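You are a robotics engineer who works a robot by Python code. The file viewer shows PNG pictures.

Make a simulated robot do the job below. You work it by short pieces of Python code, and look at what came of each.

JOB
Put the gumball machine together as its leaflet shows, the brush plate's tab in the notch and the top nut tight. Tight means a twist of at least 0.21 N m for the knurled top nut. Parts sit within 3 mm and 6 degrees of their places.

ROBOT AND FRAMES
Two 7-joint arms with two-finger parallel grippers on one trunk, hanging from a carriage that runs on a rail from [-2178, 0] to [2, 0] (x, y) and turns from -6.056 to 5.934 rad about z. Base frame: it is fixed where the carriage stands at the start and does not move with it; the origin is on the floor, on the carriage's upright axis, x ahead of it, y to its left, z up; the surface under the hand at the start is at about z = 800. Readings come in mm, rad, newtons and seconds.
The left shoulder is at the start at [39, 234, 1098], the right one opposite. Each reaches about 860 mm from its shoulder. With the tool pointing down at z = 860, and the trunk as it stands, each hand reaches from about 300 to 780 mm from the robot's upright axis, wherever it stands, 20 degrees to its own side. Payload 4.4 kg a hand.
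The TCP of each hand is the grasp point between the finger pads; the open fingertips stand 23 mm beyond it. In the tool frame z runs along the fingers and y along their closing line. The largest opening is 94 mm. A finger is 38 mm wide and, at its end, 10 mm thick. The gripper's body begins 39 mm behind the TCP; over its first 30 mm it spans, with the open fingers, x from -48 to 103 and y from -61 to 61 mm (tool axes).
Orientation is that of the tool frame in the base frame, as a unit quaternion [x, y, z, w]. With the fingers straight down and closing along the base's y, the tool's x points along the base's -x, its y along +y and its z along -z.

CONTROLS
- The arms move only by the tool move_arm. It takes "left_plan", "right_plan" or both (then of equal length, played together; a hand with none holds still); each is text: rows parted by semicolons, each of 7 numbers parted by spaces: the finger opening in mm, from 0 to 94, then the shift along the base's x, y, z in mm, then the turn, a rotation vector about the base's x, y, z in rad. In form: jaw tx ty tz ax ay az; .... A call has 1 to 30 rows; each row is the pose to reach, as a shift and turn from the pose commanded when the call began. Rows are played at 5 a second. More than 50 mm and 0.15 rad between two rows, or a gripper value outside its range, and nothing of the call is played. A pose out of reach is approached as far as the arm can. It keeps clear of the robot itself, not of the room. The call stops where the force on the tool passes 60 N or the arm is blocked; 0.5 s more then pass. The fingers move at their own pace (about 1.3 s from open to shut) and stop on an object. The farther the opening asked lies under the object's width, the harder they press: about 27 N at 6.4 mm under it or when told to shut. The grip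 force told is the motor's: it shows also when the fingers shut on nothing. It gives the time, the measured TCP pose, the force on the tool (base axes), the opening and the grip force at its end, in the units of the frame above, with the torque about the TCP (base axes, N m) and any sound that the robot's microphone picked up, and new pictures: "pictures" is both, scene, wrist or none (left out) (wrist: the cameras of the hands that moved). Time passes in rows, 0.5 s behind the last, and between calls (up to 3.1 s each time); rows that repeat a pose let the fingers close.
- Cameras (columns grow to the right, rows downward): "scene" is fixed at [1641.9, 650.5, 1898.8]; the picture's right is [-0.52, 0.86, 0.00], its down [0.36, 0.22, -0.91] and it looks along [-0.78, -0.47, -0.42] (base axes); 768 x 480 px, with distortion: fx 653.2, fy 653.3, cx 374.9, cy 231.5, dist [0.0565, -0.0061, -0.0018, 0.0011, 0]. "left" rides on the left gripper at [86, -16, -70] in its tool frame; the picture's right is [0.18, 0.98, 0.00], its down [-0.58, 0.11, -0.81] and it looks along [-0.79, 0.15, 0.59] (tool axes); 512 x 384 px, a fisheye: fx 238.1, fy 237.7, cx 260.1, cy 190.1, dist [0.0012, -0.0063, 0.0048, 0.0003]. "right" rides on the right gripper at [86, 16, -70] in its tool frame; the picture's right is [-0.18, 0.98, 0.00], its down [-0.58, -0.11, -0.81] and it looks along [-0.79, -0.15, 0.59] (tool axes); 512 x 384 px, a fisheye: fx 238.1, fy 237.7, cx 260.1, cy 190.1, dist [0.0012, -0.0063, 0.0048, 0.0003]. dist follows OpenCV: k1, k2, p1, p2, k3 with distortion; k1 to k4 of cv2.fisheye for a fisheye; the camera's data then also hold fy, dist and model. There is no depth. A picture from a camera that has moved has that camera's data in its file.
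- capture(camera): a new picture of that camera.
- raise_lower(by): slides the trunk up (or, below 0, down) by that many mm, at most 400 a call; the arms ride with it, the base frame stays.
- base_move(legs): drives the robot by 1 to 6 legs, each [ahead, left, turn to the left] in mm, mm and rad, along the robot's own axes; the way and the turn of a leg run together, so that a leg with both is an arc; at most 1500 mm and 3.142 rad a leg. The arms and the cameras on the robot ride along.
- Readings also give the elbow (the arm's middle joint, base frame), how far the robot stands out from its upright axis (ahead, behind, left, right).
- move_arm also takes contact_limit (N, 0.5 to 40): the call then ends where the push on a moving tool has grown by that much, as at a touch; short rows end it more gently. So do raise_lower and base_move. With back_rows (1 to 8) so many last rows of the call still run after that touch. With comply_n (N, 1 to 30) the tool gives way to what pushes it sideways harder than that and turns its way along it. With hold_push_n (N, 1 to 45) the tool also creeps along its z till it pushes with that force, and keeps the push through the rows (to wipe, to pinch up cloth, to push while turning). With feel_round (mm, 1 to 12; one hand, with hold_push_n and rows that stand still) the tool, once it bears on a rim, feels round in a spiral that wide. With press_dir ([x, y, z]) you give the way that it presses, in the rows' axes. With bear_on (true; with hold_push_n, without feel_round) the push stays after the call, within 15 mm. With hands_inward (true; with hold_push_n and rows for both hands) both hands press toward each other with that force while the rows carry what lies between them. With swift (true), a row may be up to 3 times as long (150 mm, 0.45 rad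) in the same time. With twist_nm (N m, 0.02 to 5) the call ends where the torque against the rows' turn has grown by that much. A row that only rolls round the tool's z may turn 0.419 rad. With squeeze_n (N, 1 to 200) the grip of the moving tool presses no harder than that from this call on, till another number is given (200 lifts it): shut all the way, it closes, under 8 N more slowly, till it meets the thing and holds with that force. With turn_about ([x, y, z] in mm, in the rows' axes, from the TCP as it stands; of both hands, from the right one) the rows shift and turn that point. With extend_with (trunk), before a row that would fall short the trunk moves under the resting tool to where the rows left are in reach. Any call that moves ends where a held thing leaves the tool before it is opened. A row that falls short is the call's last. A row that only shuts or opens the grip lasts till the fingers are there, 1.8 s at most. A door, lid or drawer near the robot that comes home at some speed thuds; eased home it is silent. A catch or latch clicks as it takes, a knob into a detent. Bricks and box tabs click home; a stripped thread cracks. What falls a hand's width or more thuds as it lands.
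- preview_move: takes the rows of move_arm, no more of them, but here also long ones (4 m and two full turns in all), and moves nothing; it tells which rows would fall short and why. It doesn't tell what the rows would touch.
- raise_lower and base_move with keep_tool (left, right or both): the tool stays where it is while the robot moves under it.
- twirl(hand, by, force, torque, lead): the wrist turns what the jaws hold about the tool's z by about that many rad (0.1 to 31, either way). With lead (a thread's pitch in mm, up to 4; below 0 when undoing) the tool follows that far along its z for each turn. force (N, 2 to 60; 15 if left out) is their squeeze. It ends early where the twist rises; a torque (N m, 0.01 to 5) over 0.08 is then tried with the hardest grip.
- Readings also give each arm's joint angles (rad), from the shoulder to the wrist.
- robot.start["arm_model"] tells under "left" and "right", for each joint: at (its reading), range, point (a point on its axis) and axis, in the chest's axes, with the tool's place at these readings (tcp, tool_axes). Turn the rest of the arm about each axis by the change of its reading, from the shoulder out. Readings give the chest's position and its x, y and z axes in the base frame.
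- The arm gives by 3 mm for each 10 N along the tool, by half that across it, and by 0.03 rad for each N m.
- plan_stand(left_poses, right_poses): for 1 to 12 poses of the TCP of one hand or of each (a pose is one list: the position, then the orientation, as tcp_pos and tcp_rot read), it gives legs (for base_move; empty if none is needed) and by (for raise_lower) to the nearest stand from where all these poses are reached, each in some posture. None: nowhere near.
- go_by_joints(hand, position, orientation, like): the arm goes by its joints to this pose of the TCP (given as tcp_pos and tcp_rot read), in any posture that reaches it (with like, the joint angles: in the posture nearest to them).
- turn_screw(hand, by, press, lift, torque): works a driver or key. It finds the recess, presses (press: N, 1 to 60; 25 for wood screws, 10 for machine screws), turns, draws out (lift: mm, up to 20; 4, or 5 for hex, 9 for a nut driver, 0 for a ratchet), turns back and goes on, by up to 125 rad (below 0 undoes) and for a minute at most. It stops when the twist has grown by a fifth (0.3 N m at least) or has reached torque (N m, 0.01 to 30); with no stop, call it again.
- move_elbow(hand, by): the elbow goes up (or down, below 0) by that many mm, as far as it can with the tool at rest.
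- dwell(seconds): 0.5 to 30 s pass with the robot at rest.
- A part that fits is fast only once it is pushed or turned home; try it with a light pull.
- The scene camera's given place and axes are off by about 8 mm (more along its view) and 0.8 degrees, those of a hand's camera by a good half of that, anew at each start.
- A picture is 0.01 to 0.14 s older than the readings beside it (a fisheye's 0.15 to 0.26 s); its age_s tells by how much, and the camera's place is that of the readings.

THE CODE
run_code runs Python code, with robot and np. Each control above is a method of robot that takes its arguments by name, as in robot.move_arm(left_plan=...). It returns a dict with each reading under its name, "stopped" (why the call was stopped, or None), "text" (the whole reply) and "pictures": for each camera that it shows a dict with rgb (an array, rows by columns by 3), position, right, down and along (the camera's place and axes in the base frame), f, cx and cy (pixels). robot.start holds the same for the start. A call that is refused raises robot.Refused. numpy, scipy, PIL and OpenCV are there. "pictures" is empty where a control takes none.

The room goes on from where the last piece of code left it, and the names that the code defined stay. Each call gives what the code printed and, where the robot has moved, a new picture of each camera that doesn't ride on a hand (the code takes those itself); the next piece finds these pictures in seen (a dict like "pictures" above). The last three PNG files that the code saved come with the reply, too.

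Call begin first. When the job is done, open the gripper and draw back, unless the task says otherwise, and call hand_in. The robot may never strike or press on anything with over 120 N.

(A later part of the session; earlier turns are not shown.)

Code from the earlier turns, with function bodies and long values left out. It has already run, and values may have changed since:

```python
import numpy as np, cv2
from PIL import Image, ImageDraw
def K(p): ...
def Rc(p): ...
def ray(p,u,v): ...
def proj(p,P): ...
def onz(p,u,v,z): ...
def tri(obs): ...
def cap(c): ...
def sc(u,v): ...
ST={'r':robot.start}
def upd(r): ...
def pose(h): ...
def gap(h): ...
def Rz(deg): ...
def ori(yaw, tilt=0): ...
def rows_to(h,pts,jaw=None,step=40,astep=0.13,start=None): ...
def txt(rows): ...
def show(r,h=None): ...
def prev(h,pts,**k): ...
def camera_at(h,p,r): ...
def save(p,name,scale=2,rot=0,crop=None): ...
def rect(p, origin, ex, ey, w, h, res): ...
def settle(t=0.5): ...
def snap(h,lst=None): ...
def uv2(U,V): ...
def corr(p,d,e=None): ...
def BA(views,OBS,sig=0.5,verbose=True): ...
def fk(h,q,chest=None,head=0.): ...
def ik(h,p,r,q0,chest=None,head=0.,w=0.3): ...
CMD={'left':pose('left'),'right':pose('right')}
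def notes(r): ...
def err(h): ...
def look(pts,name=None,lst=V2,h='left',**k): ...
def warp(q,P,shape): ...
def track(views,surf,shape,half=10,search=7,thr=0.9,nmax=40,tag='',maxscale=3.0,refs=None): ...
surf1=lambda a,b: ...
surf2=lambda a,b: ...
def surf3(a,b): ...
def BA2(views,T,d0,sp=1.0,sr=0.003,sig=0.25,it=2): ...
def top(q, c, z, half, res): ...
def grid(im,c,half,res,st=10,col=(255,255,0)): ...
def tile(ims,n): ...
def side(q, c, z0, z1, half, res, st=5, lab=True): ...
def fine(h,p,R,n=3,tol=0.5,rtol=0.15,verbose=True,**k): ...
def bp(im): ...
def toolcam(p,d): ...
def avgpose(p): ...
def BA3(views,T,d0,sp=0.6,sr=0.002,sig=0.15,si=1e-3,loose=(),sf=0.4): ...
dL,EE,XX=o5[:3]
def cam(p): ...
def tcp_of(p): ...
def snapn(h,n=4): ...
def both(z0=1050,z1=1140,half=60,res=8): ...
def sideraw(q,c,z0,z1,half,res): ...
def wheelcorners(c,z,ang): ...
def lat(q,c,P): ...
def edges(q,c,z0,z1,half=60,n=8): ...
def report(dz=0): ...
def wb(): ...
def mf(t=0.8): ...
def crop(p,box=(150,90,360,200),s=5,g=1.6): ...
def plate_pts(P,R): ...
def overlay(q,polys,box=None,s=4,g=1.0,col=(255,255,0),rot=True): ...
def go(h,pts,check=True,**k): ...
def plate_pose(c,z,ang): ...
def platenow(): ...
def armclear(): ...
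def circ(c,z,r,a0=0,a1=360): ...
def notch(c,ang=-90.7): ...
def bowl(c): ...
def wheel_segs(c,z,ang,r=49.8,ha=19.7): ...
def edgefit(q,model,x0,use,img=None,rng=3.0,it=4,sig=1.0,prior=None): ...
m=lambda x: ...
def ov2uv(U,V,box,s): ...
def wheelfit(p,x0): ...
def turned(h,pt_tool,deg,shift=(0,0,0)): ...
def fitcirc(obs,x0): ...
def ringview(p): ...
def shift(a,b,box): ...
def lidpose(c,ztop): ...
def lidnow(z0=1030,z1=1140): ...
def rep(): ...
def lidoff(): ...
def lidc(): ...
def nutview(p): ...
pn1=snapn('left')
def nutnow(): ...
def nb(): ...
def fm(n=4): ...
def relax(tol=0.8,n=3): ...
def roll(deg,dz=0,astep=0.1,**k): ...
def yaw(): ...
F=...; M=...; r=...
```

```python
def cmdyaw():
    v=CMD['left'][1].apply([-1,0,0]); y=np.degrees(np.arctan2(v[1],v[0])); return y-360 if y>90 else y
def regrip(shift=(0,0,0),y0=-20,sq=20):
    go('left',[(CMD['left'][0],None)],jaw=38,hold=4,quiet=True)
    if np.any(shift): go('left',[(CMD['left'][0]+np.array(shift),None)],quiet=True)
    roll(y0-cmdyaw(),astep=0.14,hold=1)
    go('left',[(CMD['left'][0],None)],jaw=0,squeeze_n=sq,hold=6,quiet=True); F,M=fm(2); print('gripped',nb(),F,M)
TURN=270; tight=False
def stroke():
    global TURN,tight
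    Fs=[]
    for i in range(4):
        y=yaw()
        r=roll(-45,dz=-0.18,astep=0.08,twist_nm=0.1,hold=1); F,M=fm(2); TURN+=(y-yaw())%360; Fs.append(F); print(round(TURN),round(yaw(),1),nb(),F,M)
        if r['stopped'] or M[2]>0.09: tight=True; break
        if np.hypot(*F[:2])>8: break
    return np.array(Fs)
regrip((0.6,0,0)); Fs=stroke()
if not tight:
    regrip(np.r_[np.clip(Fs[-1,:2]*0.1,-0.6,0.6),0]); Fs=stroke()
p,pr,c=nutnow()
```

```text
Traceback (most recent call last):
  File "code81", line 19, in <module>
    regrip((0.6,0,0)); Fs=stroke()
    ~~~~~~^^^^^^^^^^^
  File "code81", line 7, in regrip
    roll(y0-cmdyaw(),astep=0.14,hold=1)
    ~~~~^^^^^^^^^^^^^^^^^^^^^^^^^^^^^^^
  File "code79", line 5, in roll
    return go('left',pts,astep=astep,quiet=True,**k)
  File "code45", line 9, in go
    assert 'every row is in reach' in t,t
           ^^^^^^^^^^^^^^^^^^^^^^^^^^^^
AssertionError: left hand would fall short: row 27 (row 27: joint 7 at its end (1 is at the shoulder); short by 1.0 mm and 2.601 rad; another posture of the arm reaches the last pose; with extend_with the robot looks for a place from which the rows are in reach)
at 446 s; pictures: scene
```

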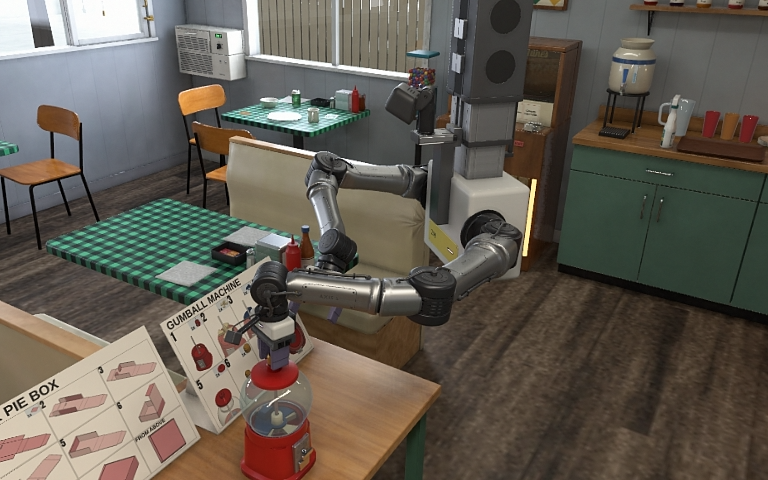

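```python
def regrip(shift=(0,0,0),y0=-20,sq=20):
    go('left',[(CMD['left'][0],None)],jaw=38,hold=4,quiet=True)
    if np.any(shift): go('left',[(CMD['left'][0]+np.array(shift),None)],quiet=True)
    d=y0-cmdyaw(); roll(d/2,astep=0.14); roll(d/2,astep=0.14,hold=1)
    go('left',[(CMD['left'][0],None)],jaw=0,squeeze_n=sq,hold=6,quiet=True); F,M=fm(2); print('gripped',nb(),F,M)
regrip(); Fs=stroke()
if not tight:
    regrip(np.r_[np.clip(Fs[-1,:2]*0.1,-0.6,0.6),0]); Fs=stroke()
p,pr,c=nutnow()
```

```text
gripped [ 752.37 -119.77 1074.11] [-0.09  0.36  0.4 ] [-0.01 -0.01  0.  ]
315 -65.1 [ 752.89 -120.24 1075.01] [-0.36  0.54  0.58] [ 0.    0.   -0.01]
360 -110.4 [ 752.68 -121.1  1074.91] [ 2.79 -3.09  0.01] [0.04 0.02 0.02]
405 -154.8 [ 752.13 -121.5  1074.11] [0.24 0.32 0.25] [0.01 0.01 0.03]
450 160.0 [ 751.2  -121.32 1073.91] [-0.09  0.36  0.4 ] [ 0.01  0.01 -0.03]
gripped [ 751.05 -118.47 1072.51] [ 0.03 -0.21  0.01] [-0.03  0.04 -0.01]
495 -65.1 [ 752.02 -118.54 1072.4 ] [-1.39  2.04 -0.15] [-0.04  0.01  0.01]
540 -110.0 [ 753.71 -120.81 1072.8 ] [2.55 0.76 0.08] [0.01 0.05 0.03]
585 -155.0 [ 753.6  -121.84 1072.71] [3.17 0.98 0.01] [-0.01 -0.01  0.04]
630 159.9 [ 752.19 -121.34 1073.31] [2.41 1.71 1.91] [0.06 0.   0.03]
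nut bottom [ 752.2  -121.12 1072.45] [-0.12  0.13 57.3 ]
at 494 s; pictures: scene, b.png, c.png
```

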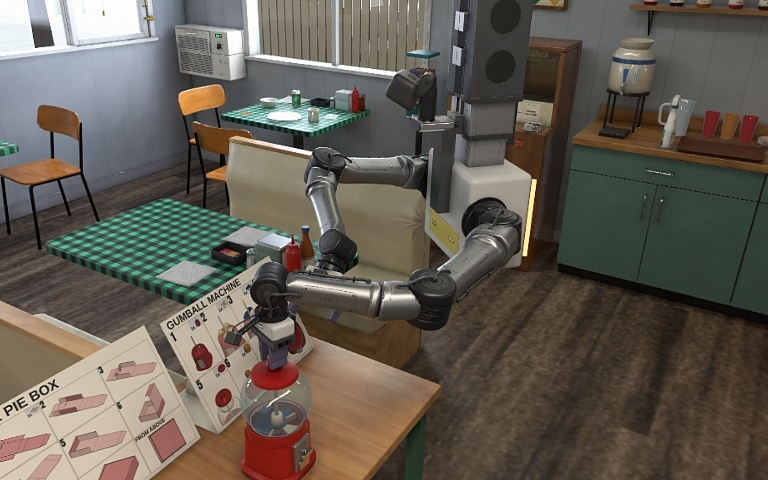

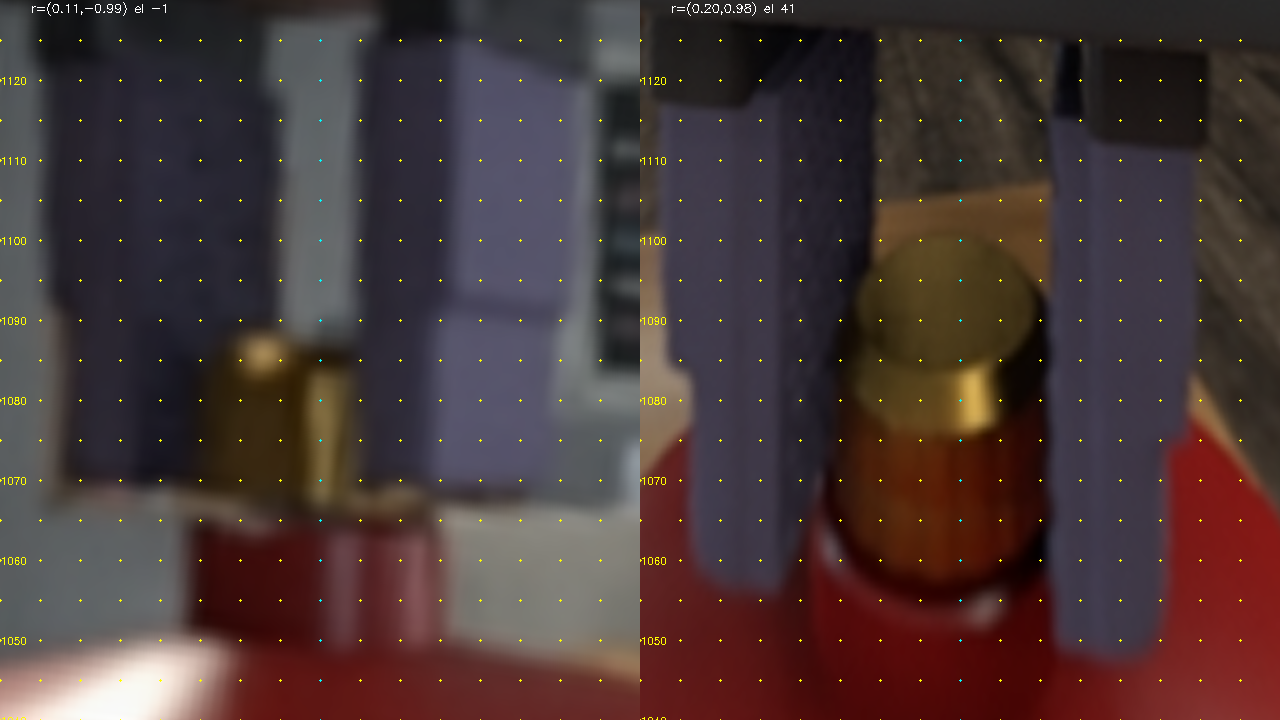

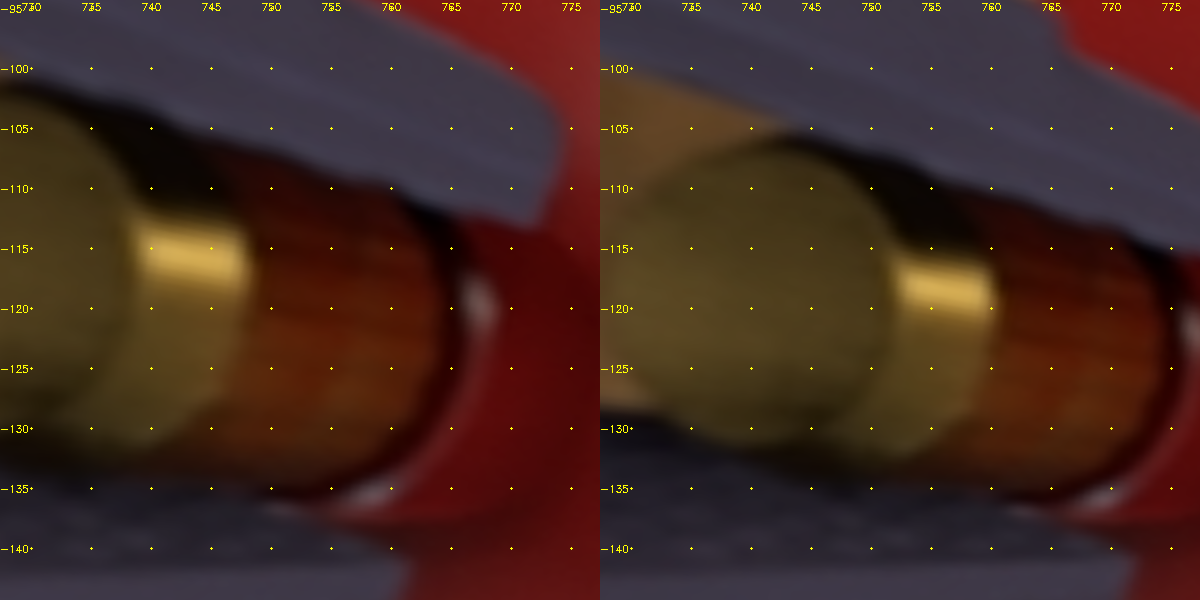

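```python
for k in range(3):
    regrip(np.r_[np.clip(Fs[-1,:2]*0.1,-0.6,0.6),0]); Fs=stroke()
    if tight: break
p,pr,c=nutnow(); print(tight)
```

```text
gripped [ 750.82 -118.67 1071.91] [-0.19  0.44 -0.04] [-0.01 -0.01  0.  ]
675 -65.1 [ 752.91 -120.39 1072.71] [-1.28 -0.2   2.65] [-0.02  0.03  0.01]
720 -110.2 [ 752.98 -121.3  1072.51] [ 2.04 -2.51 -0.  ] [-0.02 -0.02  0.01]
765 -155.0 [ 752.44 -121.9  1072.41] [-0.07 -0.01  0.18] [0.01 0.   0.01]
810 160.0 [ 751.55 -121.96 1072.21] [-2.35  2.35  0.59] [0.   0.04 0.  ]
gripped [ 751.85 -117.57 1071.51] [-2.28 -0.98  0.35] [-0.01 -0.01  0.03]
855 -65.1 [ 752.6  -117.9  1071.31] [-0.08  0.02 -0.18] [0.01 0.01 0.01]
900 -110.3 [ 752.92 -118.72 1071.2 ] [ 3.03 -2.61 -0.12] [0.01 0.01 0.04]
945 -154.8 [ 752.58 -119.61 1071.01] [0.26 0.08 0.26] [ 0.03  0.   -0.04]
990 160.2 [ 751.75 -119.93 1070.91] [ 2.73  0.88 -0.17] [0.02 0.01 0.  ]
gripped [ 751.75 -119.67 1072.01] [-2.4  -0.59  0.23] [-0.02  0.01  0.04]
1035 -65.1 [ 752.37 -120.14 1071.8 ] [-3.69 -0.34  0.61] [-0.01  0.03  0.03]
1080 -110.0 [ 752.51 -120.98 1071.6 ] [ 2.17 -2.82  0.07] [0.   0.03 0.02]
1125 -155.0 [ 751.97 -121.69 1071.5 ] [-2.88 -0.61  1.04] [-0.03  0.01  0.  ]
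1170 160.1 [ 751.52 -120.53 1069.6 ] [ 0.92 -0.05 -0.05] [ 0.03  0.   -0.01]
nut bottom [ 751.5  -120.57 1070.33] [ 0.15 -0.09 57.3 ]
False
at 568 s; pictures: scene, b.png, c.png
```

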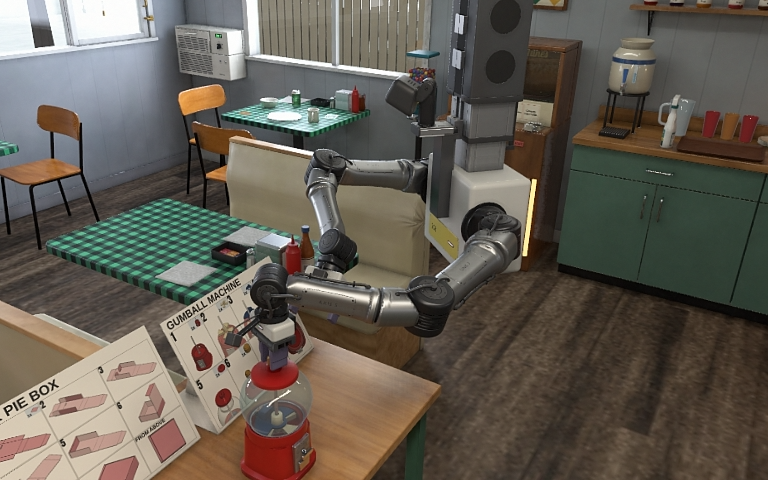

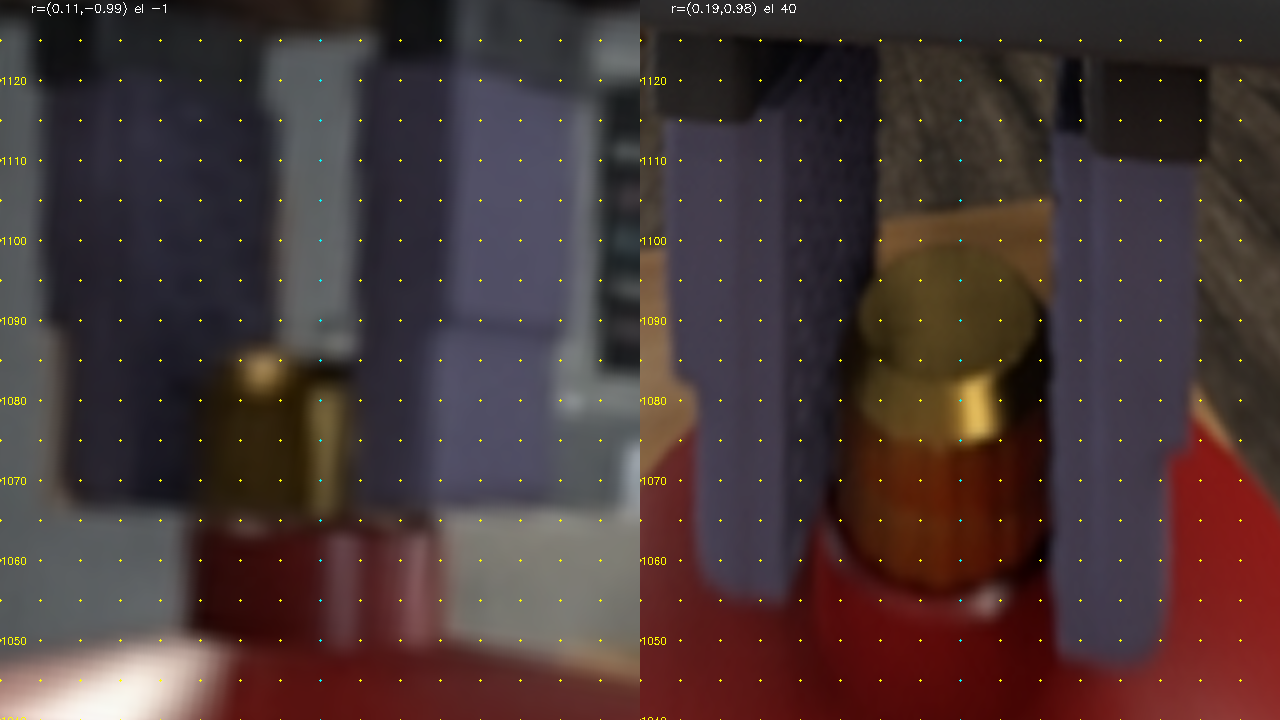

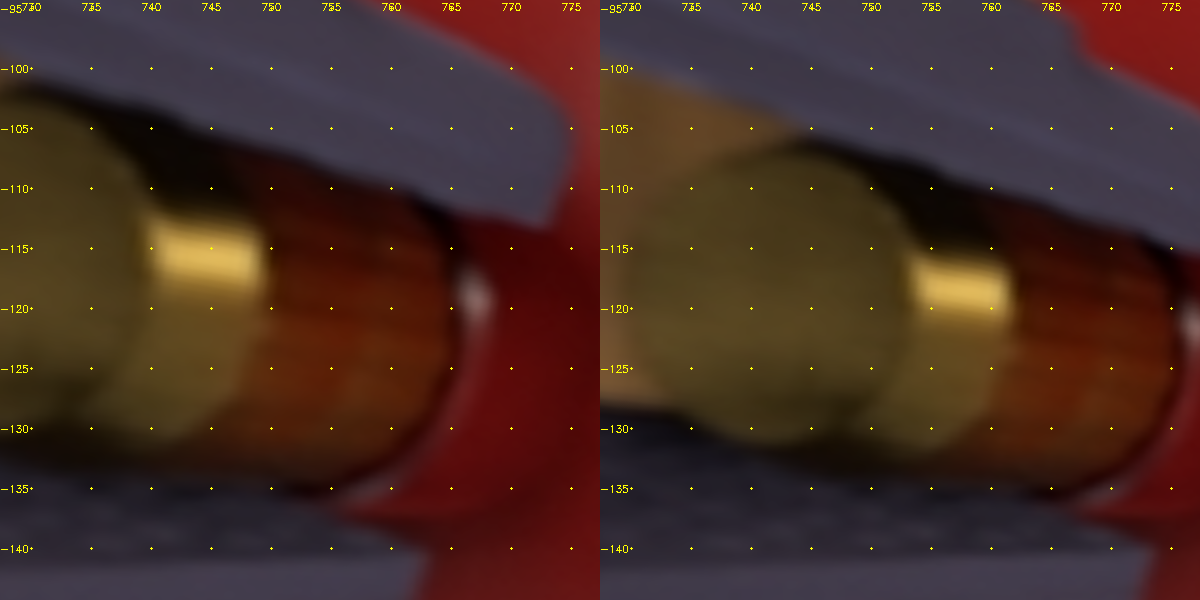

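```python
SB=cap('scene')
regrip((0,0,1.0),sq=200)
for i in range(9):
    y=yaw()
    r=roll(-20,dz=-0.06,astep=0.04,twist_nm=0.1,hold=1); F,M=fm(3); TURN+=(y-yaw()+180)%360-180; print(round(TURN),round(yaw(),1),nb(),F,M)
    if r['stopped'] or M[2]>0.08: tight=True; break
    if np.hypot(*F[:2])>8: break
p,pr,c=nutnow(); print(tight)
```

```text
gripped [ 750.9  -118.48 1070.21] [0.43 1.07 0.26] [ 0.04 -0.01  0.01]
1190 -39.8 [ 751.31 -118.51 1070.11] [ 2.66 -3.2   0.1 ] [-0.  0. -0.]
1210 -60.2 [ 751.65 -118.79 1070.1 ] [ 1.15 -1.88  2.13] [-0.14 -0.05  0.  ]
1230 -79.8 [ 751.91 -119.08 1070.  ] [-2.82 -1.31  0.91] [-0.01 -0.01  0.01]
1250 -100.0 [ 752.06 -119.36 1069.91] [-1.05 -0.19  2.53] [0.02 0.01 0.02]
1270 -120.3 [ 752.02 -119.8  1069.8 ] [-2.53 -1.08  0.44] [ 0.   -0.01  0.03]
1290 -139.9 [ 751.82 -120.18 1069.8 ] [-1.    0.01  2.61] [0.   0.01 0.02]
1310 -159.9 [ 752.95 -121.28 1070.9 ] [ 0.44  0.24 -0.06] [-0.02  0.01 -0.01]
1329 -179.7 [ 752.6  -121.37 1070.8 ] [ 2.37 -2.79 -0.16] [0.01 0.03 0.02]
1350 160.1 [ 752.3  -121.54 1070.81] [2.25 1.62 1.83] [0.01 0.02 0.03]
nut bottom [ 752.36 -121.07 1071.34] [-0.01  0.14 57.3 ]
False
at 612 s; pictures: scene, b.png, c.png
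```

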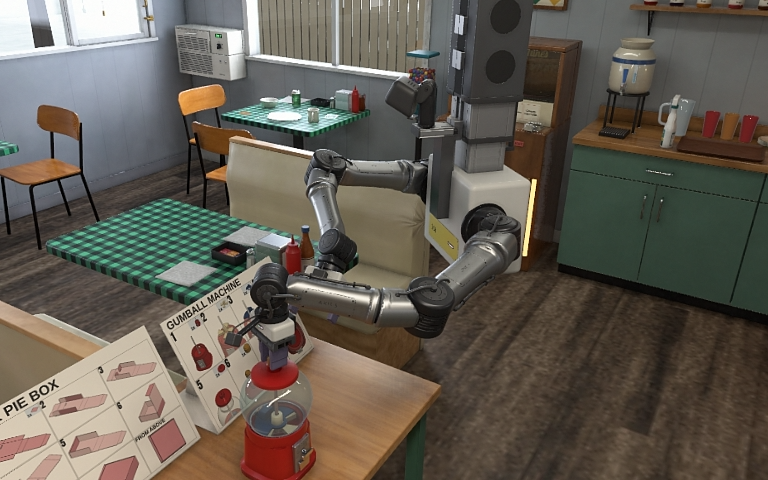

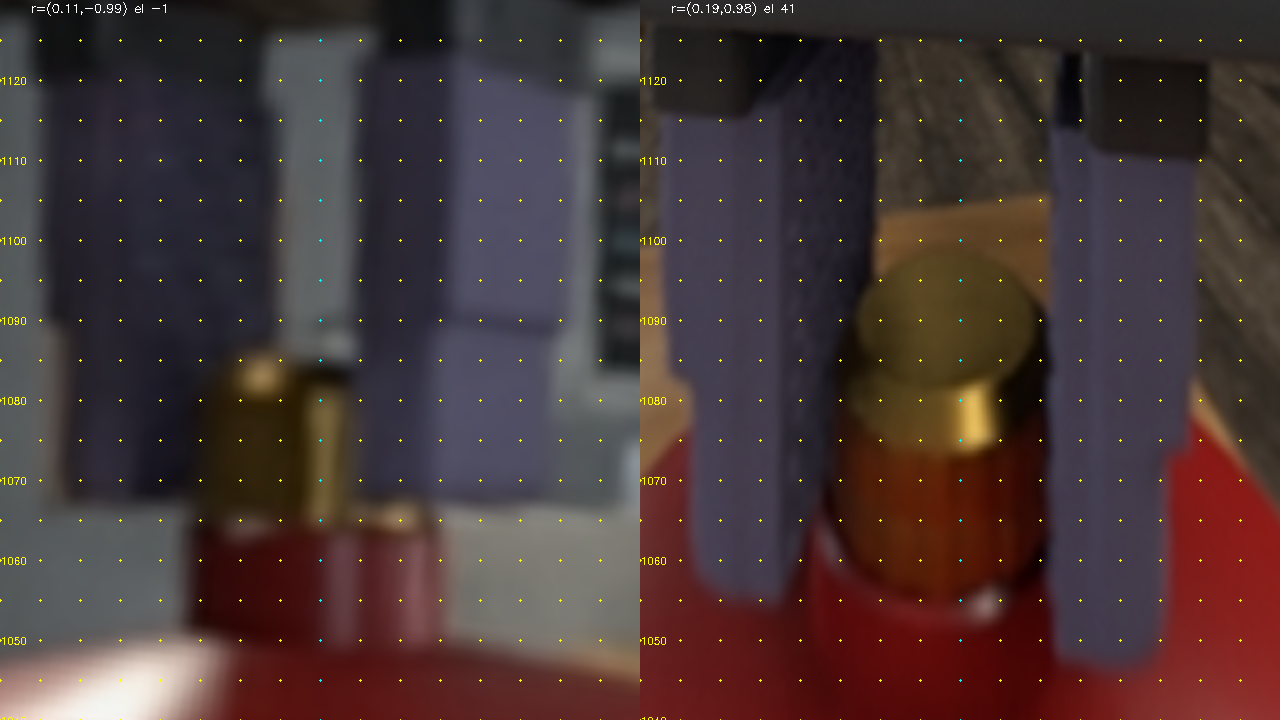

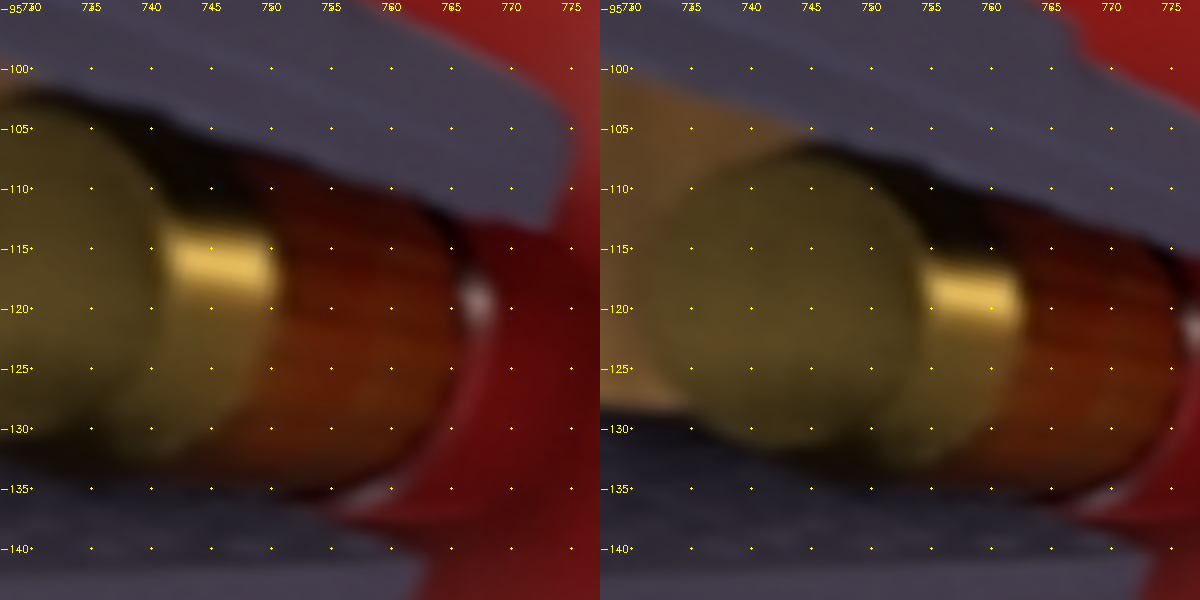

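```python
def finestroke(n=9):
    global TURN,tight
    for i in range(n):
        y=yaw()
        r=roll(-20,dz=-0.06,astep=0.04,twist_nm=0.1,hold=1); F,M=fm(3); TURN+=(y-yaw()+180)%360-180; print(round(TURN),round(yaw(),1),nb(),F,M)
        if r['stopped'] or M[2]>0.07: tight=True; break
        if np.hypot(*F[:2])>8: break
regrip((0,0,0.3),sq=200); finestroke()
p,pr,c=nutnow(); print(tight)
```

```text
gripped [ 752.86 -118.67 1070.51] [ 0.22  1.16 -0.03] [ 0.   -0.    0.01]
1370 -40.0 [ 753.3  -118.81 1070.41] [-2.45 -0.76 -0.03] [-0.   -0.02 -0.  ]
1390 -59.8 [ 753.55 -119.09 1070.31] [-0.68 -3.52  0.27] [ 0.04 -0.03  0.02]
1410 -79.8 [ 753.71 -119.4  1070.21] [-0.02  0.02  0.17] [-0.01  0.   -0.04]
1430 -99.7 [ 753.75 -119.82 1070.21] [-0.1   0.29  0.23] [-0.03  0.05  0.01]
  (cmd reset)
left pos [ 752.6 -119.8 1094. ] rot [0.782, 0.624, 0.001, 0.002] F [0.2, 0.2, 0.0] M [0.01, -0.05, -0.04] gap 26.9 grip 27.1
  t 638.7 stopped stopped in row 3 (left hand): the torque grew by the amount asked; the commanded pose is now the measured one {}
  >> stopped in row 3 (left hand): the torque grew by the amount asked; the commanded pose is now the measured one
1433 -102.9 [ 753.82 -119.89 1070.21] [-0.18 -0.07 -0.12] [-0.    0.01  0.01]
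nut bottom [ 753.02 -120.25 1070.08] [-0.27  0.23 57.3 ]
True
at 640 s; pictures: scene, b.png, c.png
```

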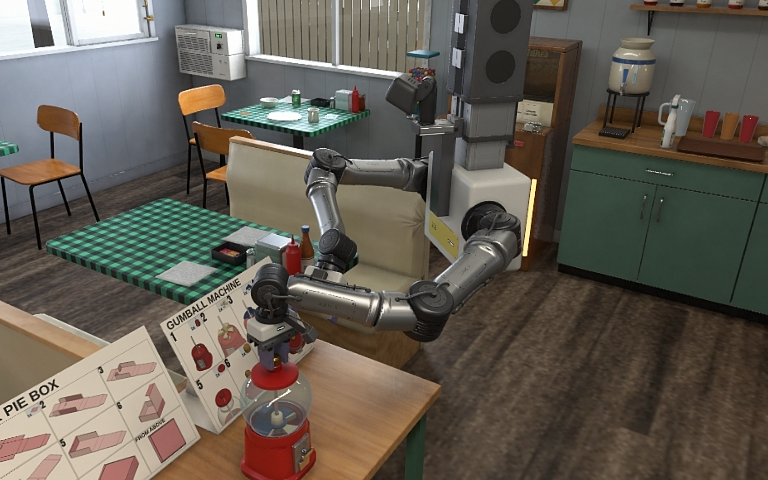

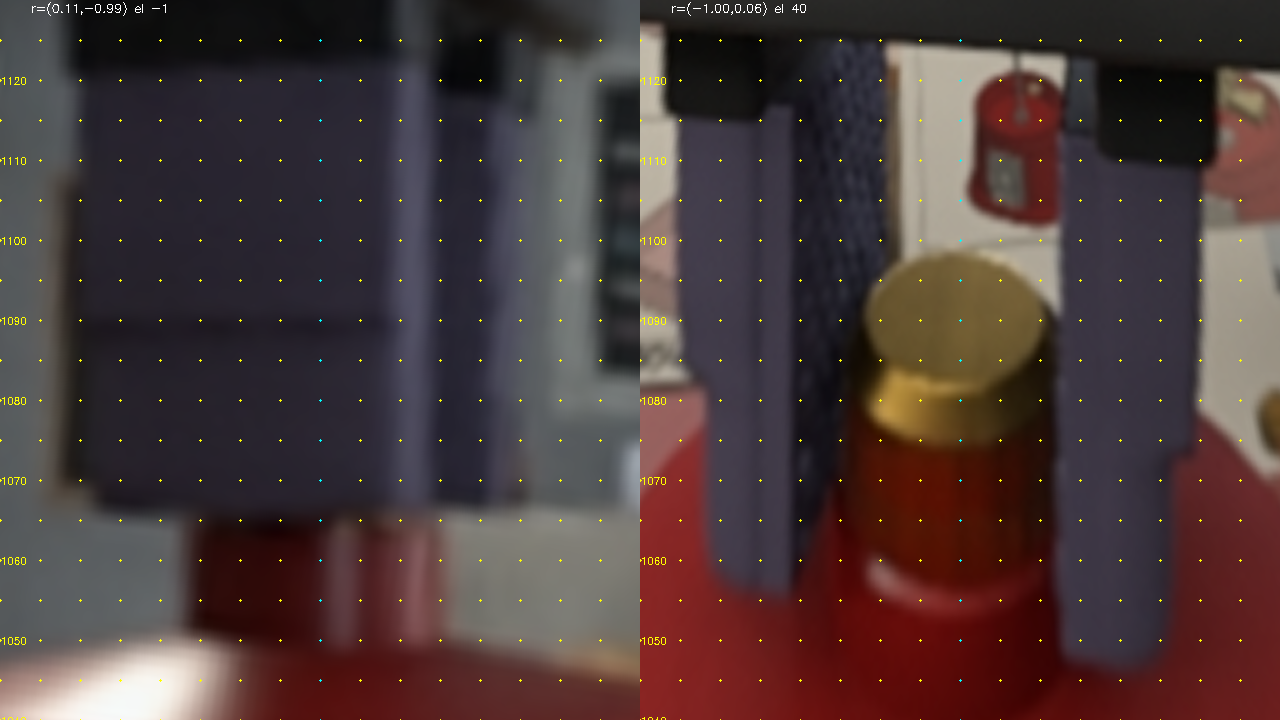

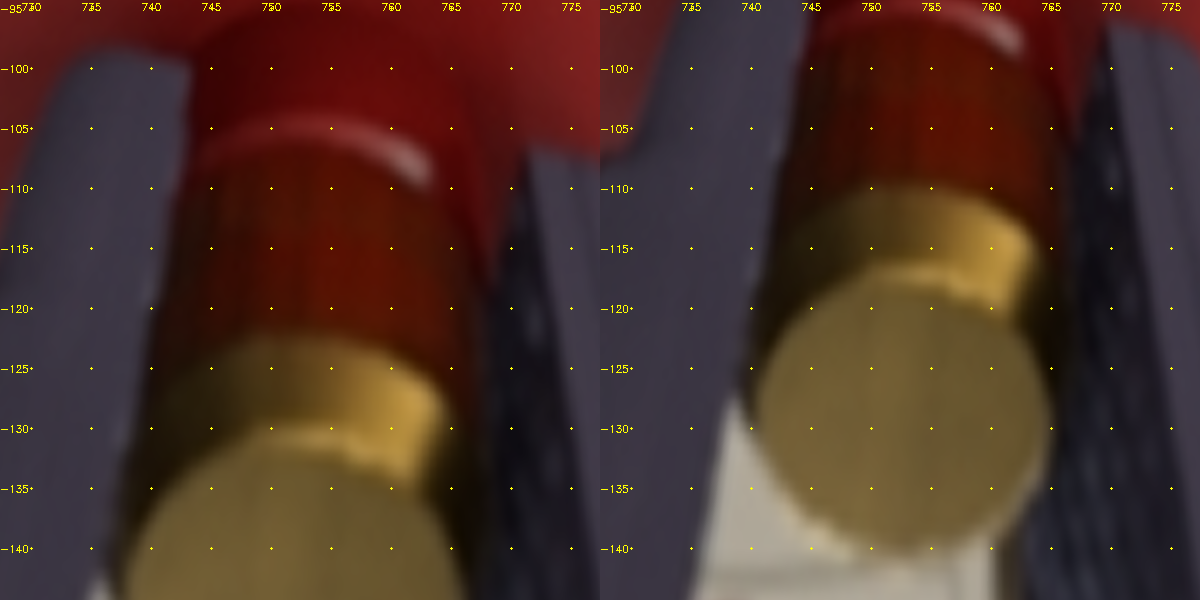

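```python
F,M0=fm(10); print('start',F,M0,yaw())
for i in range(14):
    r=roll(-0.6,hold=2,twist_nm=0.3); F,M=fm(6); print(round(cmdyaw(),2),round(yaw(),2),F,np.round(M,3).tolist())
    if r['stopped'] or M[2]>0.15: break
```

```text
start [-0.07 -0.2   0.08] [-0.02  0.01  0.02] -102.91344463585244
-103.42 -103.24 [-0.12  0.06  0.15] [0.003, -0.017, 0.05]
-104.02 -103.81 [-0.18  0.11 -0.06] [0.002, 0.02, 0.07]
-104.62 -104.54 [-0.12  0.02  0.02] [-0.002, -0.037, 0.068]
-105.22 -105.28 [-0.13  0.19  0.03] [-0.038, 0.017, 0.06]
-105.82 -105.69 [-0.18  0.1   0.16] [-0.022, -0.003, 0.063]
-106.42 -106.26 [-2.89 -0.62  0.55] [-0.018, -0.027, 0.07]
-107.02 -106.93 [-3.08 -0.92  0.48] [-0.045, 0.01, 0.068]
-107.62 -107.41 [0.   0.29 0.18] [-0.025, 0.012, 0.085]
-108.22 -108.14 [-0.11  0.07  0.09] [-0.02, 0.033, 0.092]
-108.82 -108.81 [-0.09  0.07 -0.08] [-0.01, -0.023, 0.075]
-109.42 -109.22 [-0.32  0.18  0.19] [-0.017, 0.015, 0.102]
-110.02 -109.95 [-2.98 -0.82  0.55] [-0.043, 0.027, 0.083]
-110.62 -110.36 [-0.2  -0.18  0.26] [-0.003, 0.005, 0.077]
-111.22 -111.19 [-3.26 -0.35  2.36] [-0.027, 0.053, 0.078]
at 697 s; pictures: scene
```

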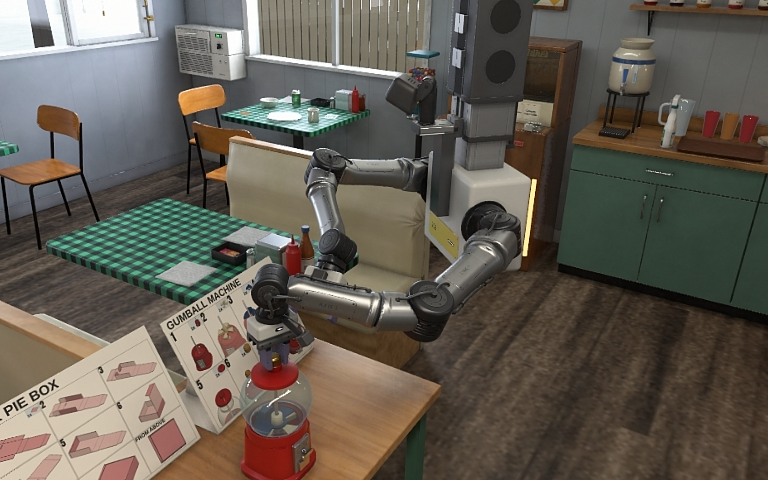

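```python
LOG=[]
def baseshift():
    s=cap('scene'); return shift(SB,s,(285,430,320,478))
for i in range(12):
    r=roll(-5,dz=-0.015,astep=0.022,hold=2,twist_nm=0.3); F,M=fm(6); LOG.append((yaw(),M[2])); print(round(yaw(),2),F,np.round(M,3).tolist(),baseshift())
    if r['stopped'] or M[2]>0.2: break
```

```text
-116.15 [-0.14  0.1   0.07] [-0.033, -0.013, 0.085] (array([-0.01,  0.08], dtype=float32), 0.996)
-120.92 [ 2.66  1.02 -0.  ] [-0.037, 0.02, 0.15] (array([-0.01,  0.05], dtype=float32), 0.996)
-126.1 [ 0.48 -0.28  0.05] [-0.06, -0.015, 0.12] (array([-0.01,  0.07], dtype=float32), 0.996)
-131.07 [ 0.82 -0.21  0.13] [0.032, 0.018, 0.153] (array([0.01, 0.05], dtype=float32), 0.996)
-135.95 [ 1.78 -0.41 -3.06] [-0.067, -0.018, 0.163] (array([0.01, 0.07], dtype=float32), 0.997)
-141.1 [ 0.62 -0.06 -0.06] [-0.002, 0.008, 0.195] (array([-0.01,  0.06], dtype=float32), 0.997)
-146.06 [-2.32  3.21  0.03] [0.003, 0.04, 0.243] (array([-0.05,  0.09], dtype=float32), 0.996)
at 734 s; pictures: scene
```

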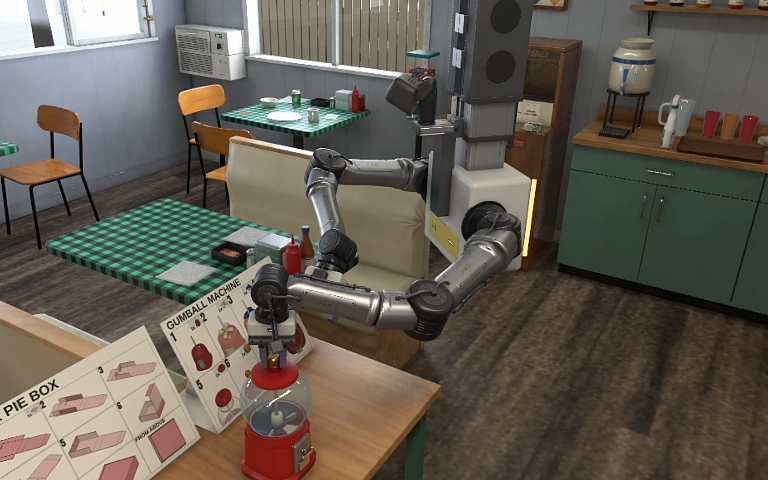

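```python
for i in range(6):
    r=roll(-4,dz=-0.012,astep=0.018,hold=2,twist_nm=0.3); F,M=fm(10); LOG.append((yaw(),M[2])); print(round(yaw(),2),F,np.round(M,3).tolist(),baseshift())
    if r['stopped'] or M[2]>0.295: break
F,M=fm(16); print('held',F,np.round(M,3).tolist())
```

```text
-150.23 [-1.69  2.59 -0.05] [-0.009, 0.022, 0.179] (array([-0.03,  0.08], dtype=float32), 0.997)
-154.12 [-3.5   2.41 -0.04] [0.013, 0.046, 0.152] (array([-0.05,  0.03], dtype=float32), 0.997)
-158.21 [-0.11  0.14  0.13] [0.007, 0.006, 0.129] (array([-0.05,  0.05], dtype=float32), 0.996)
-161.94 [-2.19 -1.56 -0.08] [0.017, 0.04, 0.103] (array([-0.01,  0.09], dtype=float32), 0.995)
-165.99 [0.9  0.31 0.  ] [0.002, -0.013, 0.077] (array([-0.01,  0.06], dtype=float32), 0.995)
-169.9 [ 0.38 -0.71 -0.23] [0.007, 0.008, 0.096] (array([-0.02,  0.09], dtype=float32), 0.996)
held [ 0.47 -0.68 -0.09] [-0.005, 0.009, 0.055]
at 785 s; pictures: scene
```

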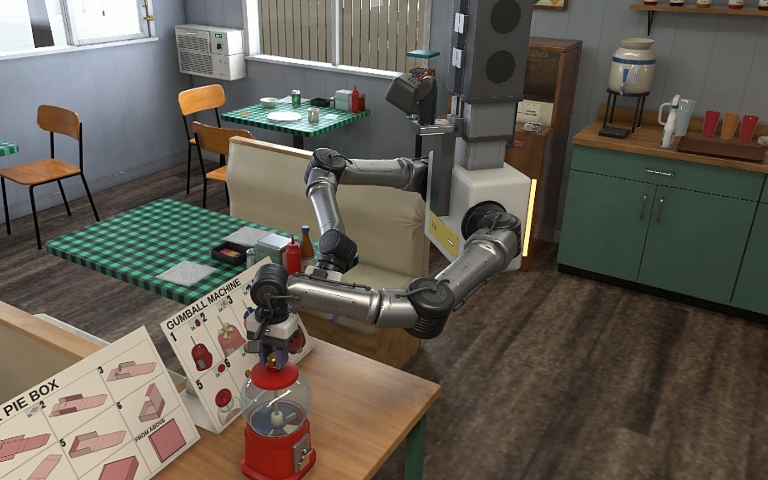

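```python
print(r['text']); print([k for k in r.keys()])
Ms=[]
for i in range(6):
    rr=settle(0.5); Ms.append(rr['left_moment'][2])
print(Ms); print(rr['text'])
p,pr,c=nutnow()
Image.fromarray(np.hstack([crop(x,(215,120,305,200),8,1.8) for x in (pn1,p)])).save('a.png')
```

```text
time: 771.3
left_tcp_pos: [752.0, -119.7, 1092.8]
left_tcp_rot: [0.996, 0.088, -0.003, 0.002]
left_wrist_force: [0.0, -1.8, -0.1]
left_mean force: [0.61, -0.51, -0.11]
left_moment: [-0.04, -0.03, 0.09]
left_finger_gap: 27.2
left_finger_force: 26.3
left_joint angles: [1.435, 0.757, -1.175, 1.096, 1.347, -1.792, -1.951]
left_elbow: [556.1, 133.2, 1193.6]
right_tcp_pos: [554.5, -156.9, 1097.0]
right_tcp_rot: [-0.061, 0.911, 0.025, 0.407]
right_wrist_force: [-0.2, -0.2, 0.3]
right_mean force: [-0.03, -0.11, 0.08]
right_moment: [-0.01, 0.0, 0.0]
right_finger_gap: 94.0
right_finger_force: 0.1
right_joint angles: [1.81, -0.141, -1.887, 1.47, -2.084, 0.712, -1.995]
right_elbow: [197.7, -377.8, 1298.4]
left joints allow a turn about the tool's z of: [1.047, -5.061]
trunk travel left (down, up): [-596.0, 174.0]
robot x, y, heading: [-8.4, -0.6, -0.723]
stands out: [708.0, 94.0, 547.0, 299.0]
chest position: [-1.5, 0.1, 1218.8]
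chest axes: [[0.7513, -0.66, -0.0001], [0.66, 0.7513, -0.0002], [0.0002, 0.0001, 1.0]]
['stopped', 'text', 'time', 'left_tcp_pos', 'left_tcp_rot', 'left_wrist_force', 'left_mean force', 'left_moment', 'left_finger_gap', 'left_finger_force', 'left_joint angles', 'left_elbow', 'right_tcp_pos', 'right_tcp_rot', 'right_wrist_force', 'right_mean force', 'right_moment', 'right_finger_gap', 'right_finger_force', 'right_joint angles', 'right_elbow', "left joints allow a turn about the tool's z of", 'trunk travel left (down, up)', 'robot x, y, heading', 'stands out', 'chest position', 'chest axes', 'pictures']
[0.07, 0.04, 0.03, 0.03, 0.02, 0.07]
time: 787.6
left_tcp_pos: [752.0, -119.6, 1092.8]
left_tcp_rot: [0.996, 0.087, -0.003, 0.002]
left_wrist_force: [0.5, -0.7, 0.7]
left_mean force: [0.46, -0.54, 0.16]
left_moment: [0.03, -0.01, 0.07]
left_finger_gap: 27.3
left_finger_force: 27.3
left_joint angles: [1.435, 0.757, -1.175, 1.096, 1.347, -1.792, -1.953]
left_elbow: [556.1, 133.2, 1193.6]
right_tcp_pos: [554.5, -156.9, 1097.0]
right_tcp_rot: [-0.061, 0.911, 0.025, 0.407]
right_wrist_force: [0.5, -0.7, 0.4]
right_mean force: [0.02, -0.39, 0.13]
right_moment: [0.0, 0.01, -0.01]
right_finger_gap: 94.0
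right_finger_force: 0.0
right_joint angles: [1.808, -0.141, -1.887, 1.47, -2.084, 0.712, -1.995]
right_elbow: [197.7, -377.8, 1298.4]
trunk travel left (down, up): [-596.0, 174.0]
robot x, y, heading: [-8.4, -0.6, -0.723]
stands out: [708.0, 94.0, 547.0, 299.0]
chest position: [-1.5, 0.1, 1218.8]
chest axes: [[0.7513, -0.66, -0.0001], [0.66, 0.7513, -0.0001], [0.0002, 0.0, 1.0]]
nut bottom [ 752.13 -120.82 1069.26] [ 0.36  0.2  57.3 ]
at 788 s; pictures: scene, b.png, c.png, a.png
```

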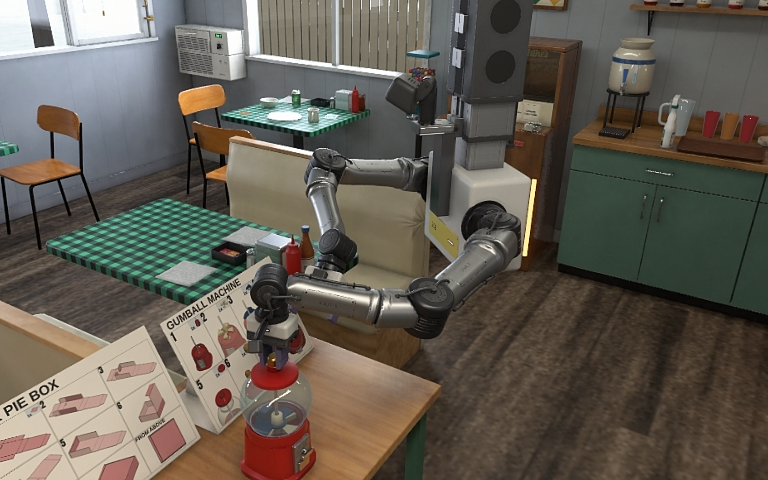

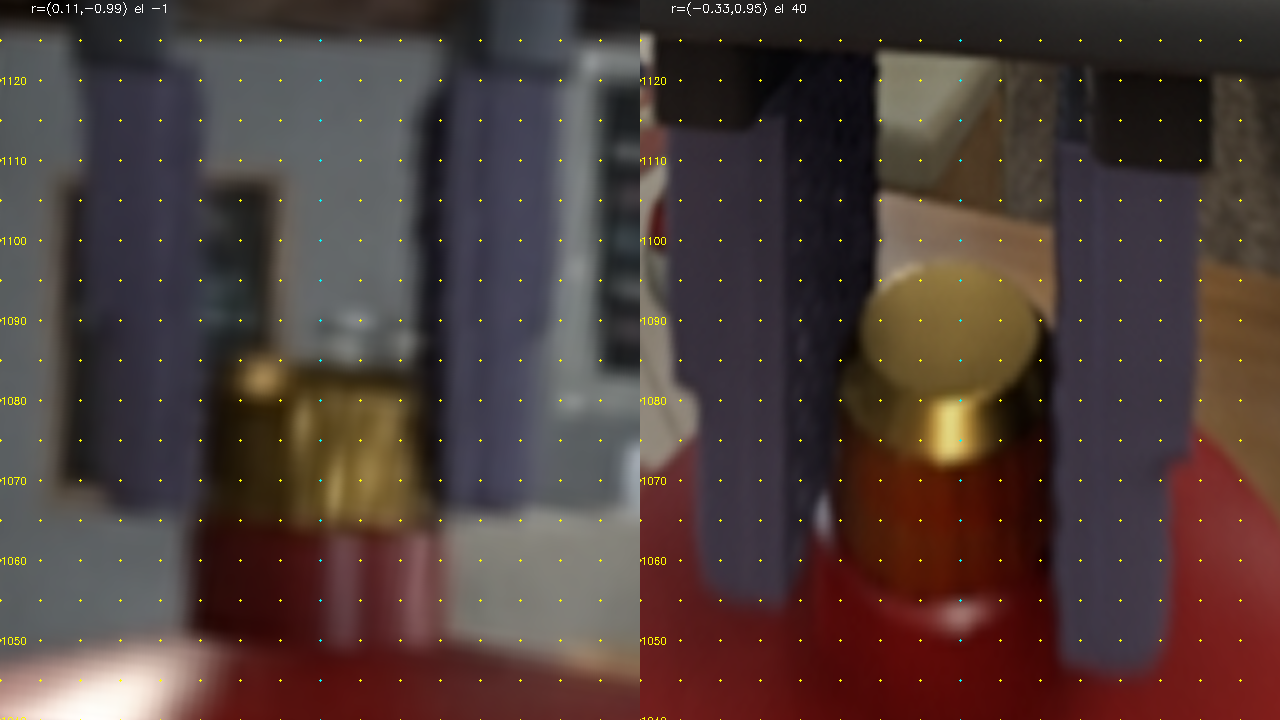

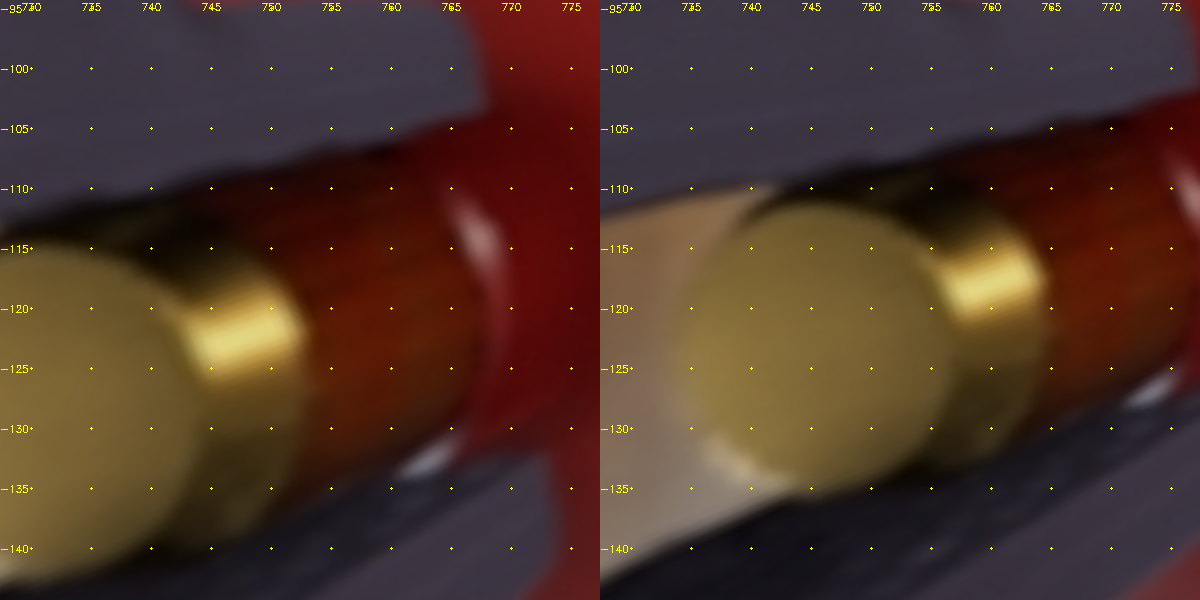

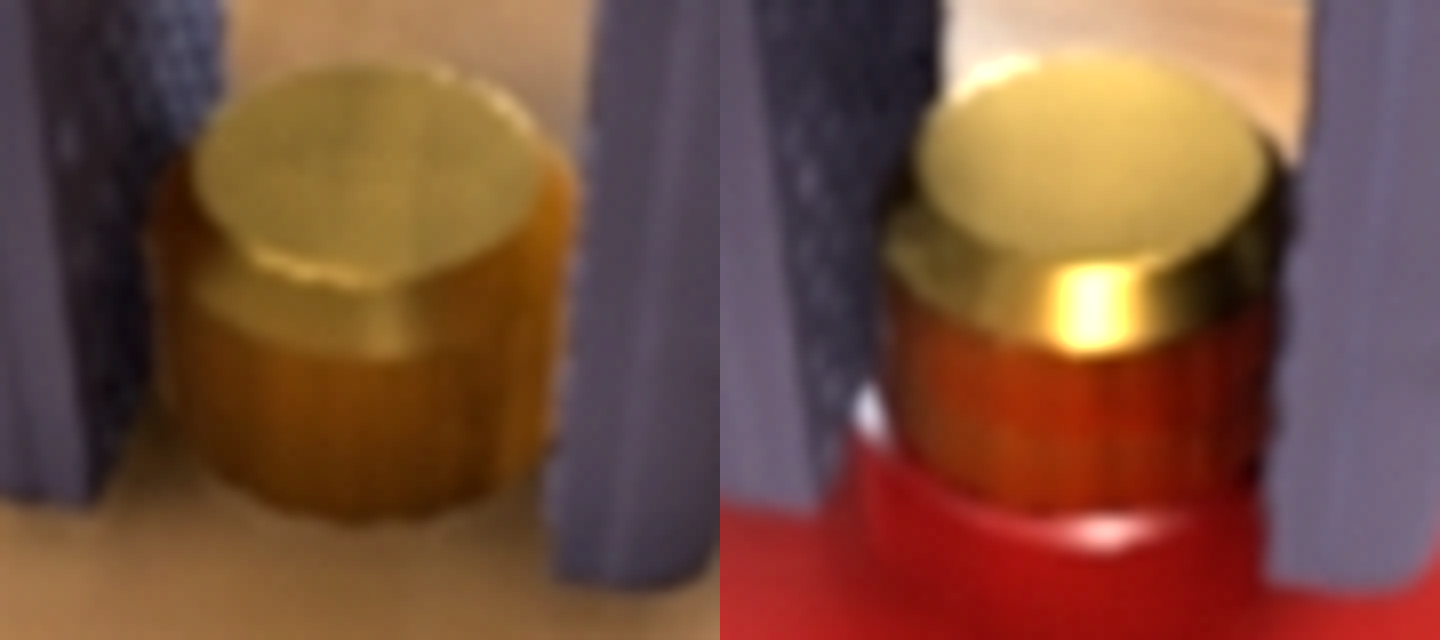

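```python
def settle(t=0.5):
    r=upd(robot.dwell(seconds=t)); notes(r); return r
def knurl(p):
    # unwrap the nut's side in the tool frame: columns are the angle round the tool's z
    q=toolcam(p,dL); a,z=np.meshgrid(np.radians(np.arange(-70,50,0.25)),np.arange(13,22,0.25))
    P=np.c_[KC[0]+13.8*np.cos(a.ravel()),KC[1]+13.8*np.sin(a.ravel()),z.ravel()]
    uv=proj(q,P).astype(np.float32).reshape(a.shape+(2,))
    im=cv2.remap(p['rgb'].astype(np.float32),uv[...,0],uv[...,1],cv2.INTER_CUBIC)[...,:2].sum(2)
    return im
KC=np.array([-0.5,1.1])
def kshow(ps,name='a.png'):
    ims=[]
    for p in ps:
        k=knurl(p); s=cv2.GaussianBlur(k,(0,0),sigmaX=30,sigmaY=6); k=cv2.GaussianBlur(k/s,(0,0),sigmaX=2,sigmaY=8)
        ims.append(np.clip(128+(k-1)*900,0,255).astype(np.uint8)); ims.append(np.zeros((3,k.shape[1]),np.uint8))
    Image.fromarray(np.vstack(ims)).resize((1200,int(2.5*sum(len(i) for i in ims))),Image.BICUBIC).save(name)
go('left',[(CMD['left'][0],None)],jaw=38,hold=4,quiet=True)
F,MZ=fm(12); print('zero',F,np.round(MZ,3).tolist())
go('left',[(CMD['left'][0]+[0,0,0.3],None)],quiet=True)
roll(60,astep=0.14,hold=1)
go('left',[(CMD['left'][0],None)],jaw=0,squeeze_n=200,hold=6,quiet=True); F,M=fm(6); print('gripped',yaw(),F,M,gap('left'))
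KS=[snapn('left',8)]
for i in range(3):
    y=yaw(); r=roll(-3,astep=0.011,twist_nm=0.3); Ms=[r['left_moment'][2]]+[settle(0.5)['left_moment'][2] for _ in range(7)]
    print(round(y-yaw(),2),Ms,gap('left'),ST['r']['left_mean force']); KS.append(snapn('left',8))
    if r['stopped'] or np.mean(Ms[:3])>0.28: break
kshow(KS)
```

```text
zero [0.05 0.09 0.03] [-0.008, -0.002, -0.0]
gripped -110.36334473811746 [-1.1   0.81 -0.23] [ 0.03  0.04 -0.01] 26.8
2.99 [0.14, 0.13, 0.08, 0.1, 0.11, 0.06, 0.05, 0.06] 26.9 [2.15, -0.89, -3.97]
2.79 [0.15, 0.16, 0.12, 0.11, 0.13, 0.1, 0.08, 0.06] 26.8 [3.84, -0.17, -2.4]
2.77 [0.41, 0.32, 0.24, 0.24, 0.15, 0.11, 0.14, 0.13] 26.8 [0.77, 0.09, -0.22]
at 820 s; pictures: scene, a.png
```

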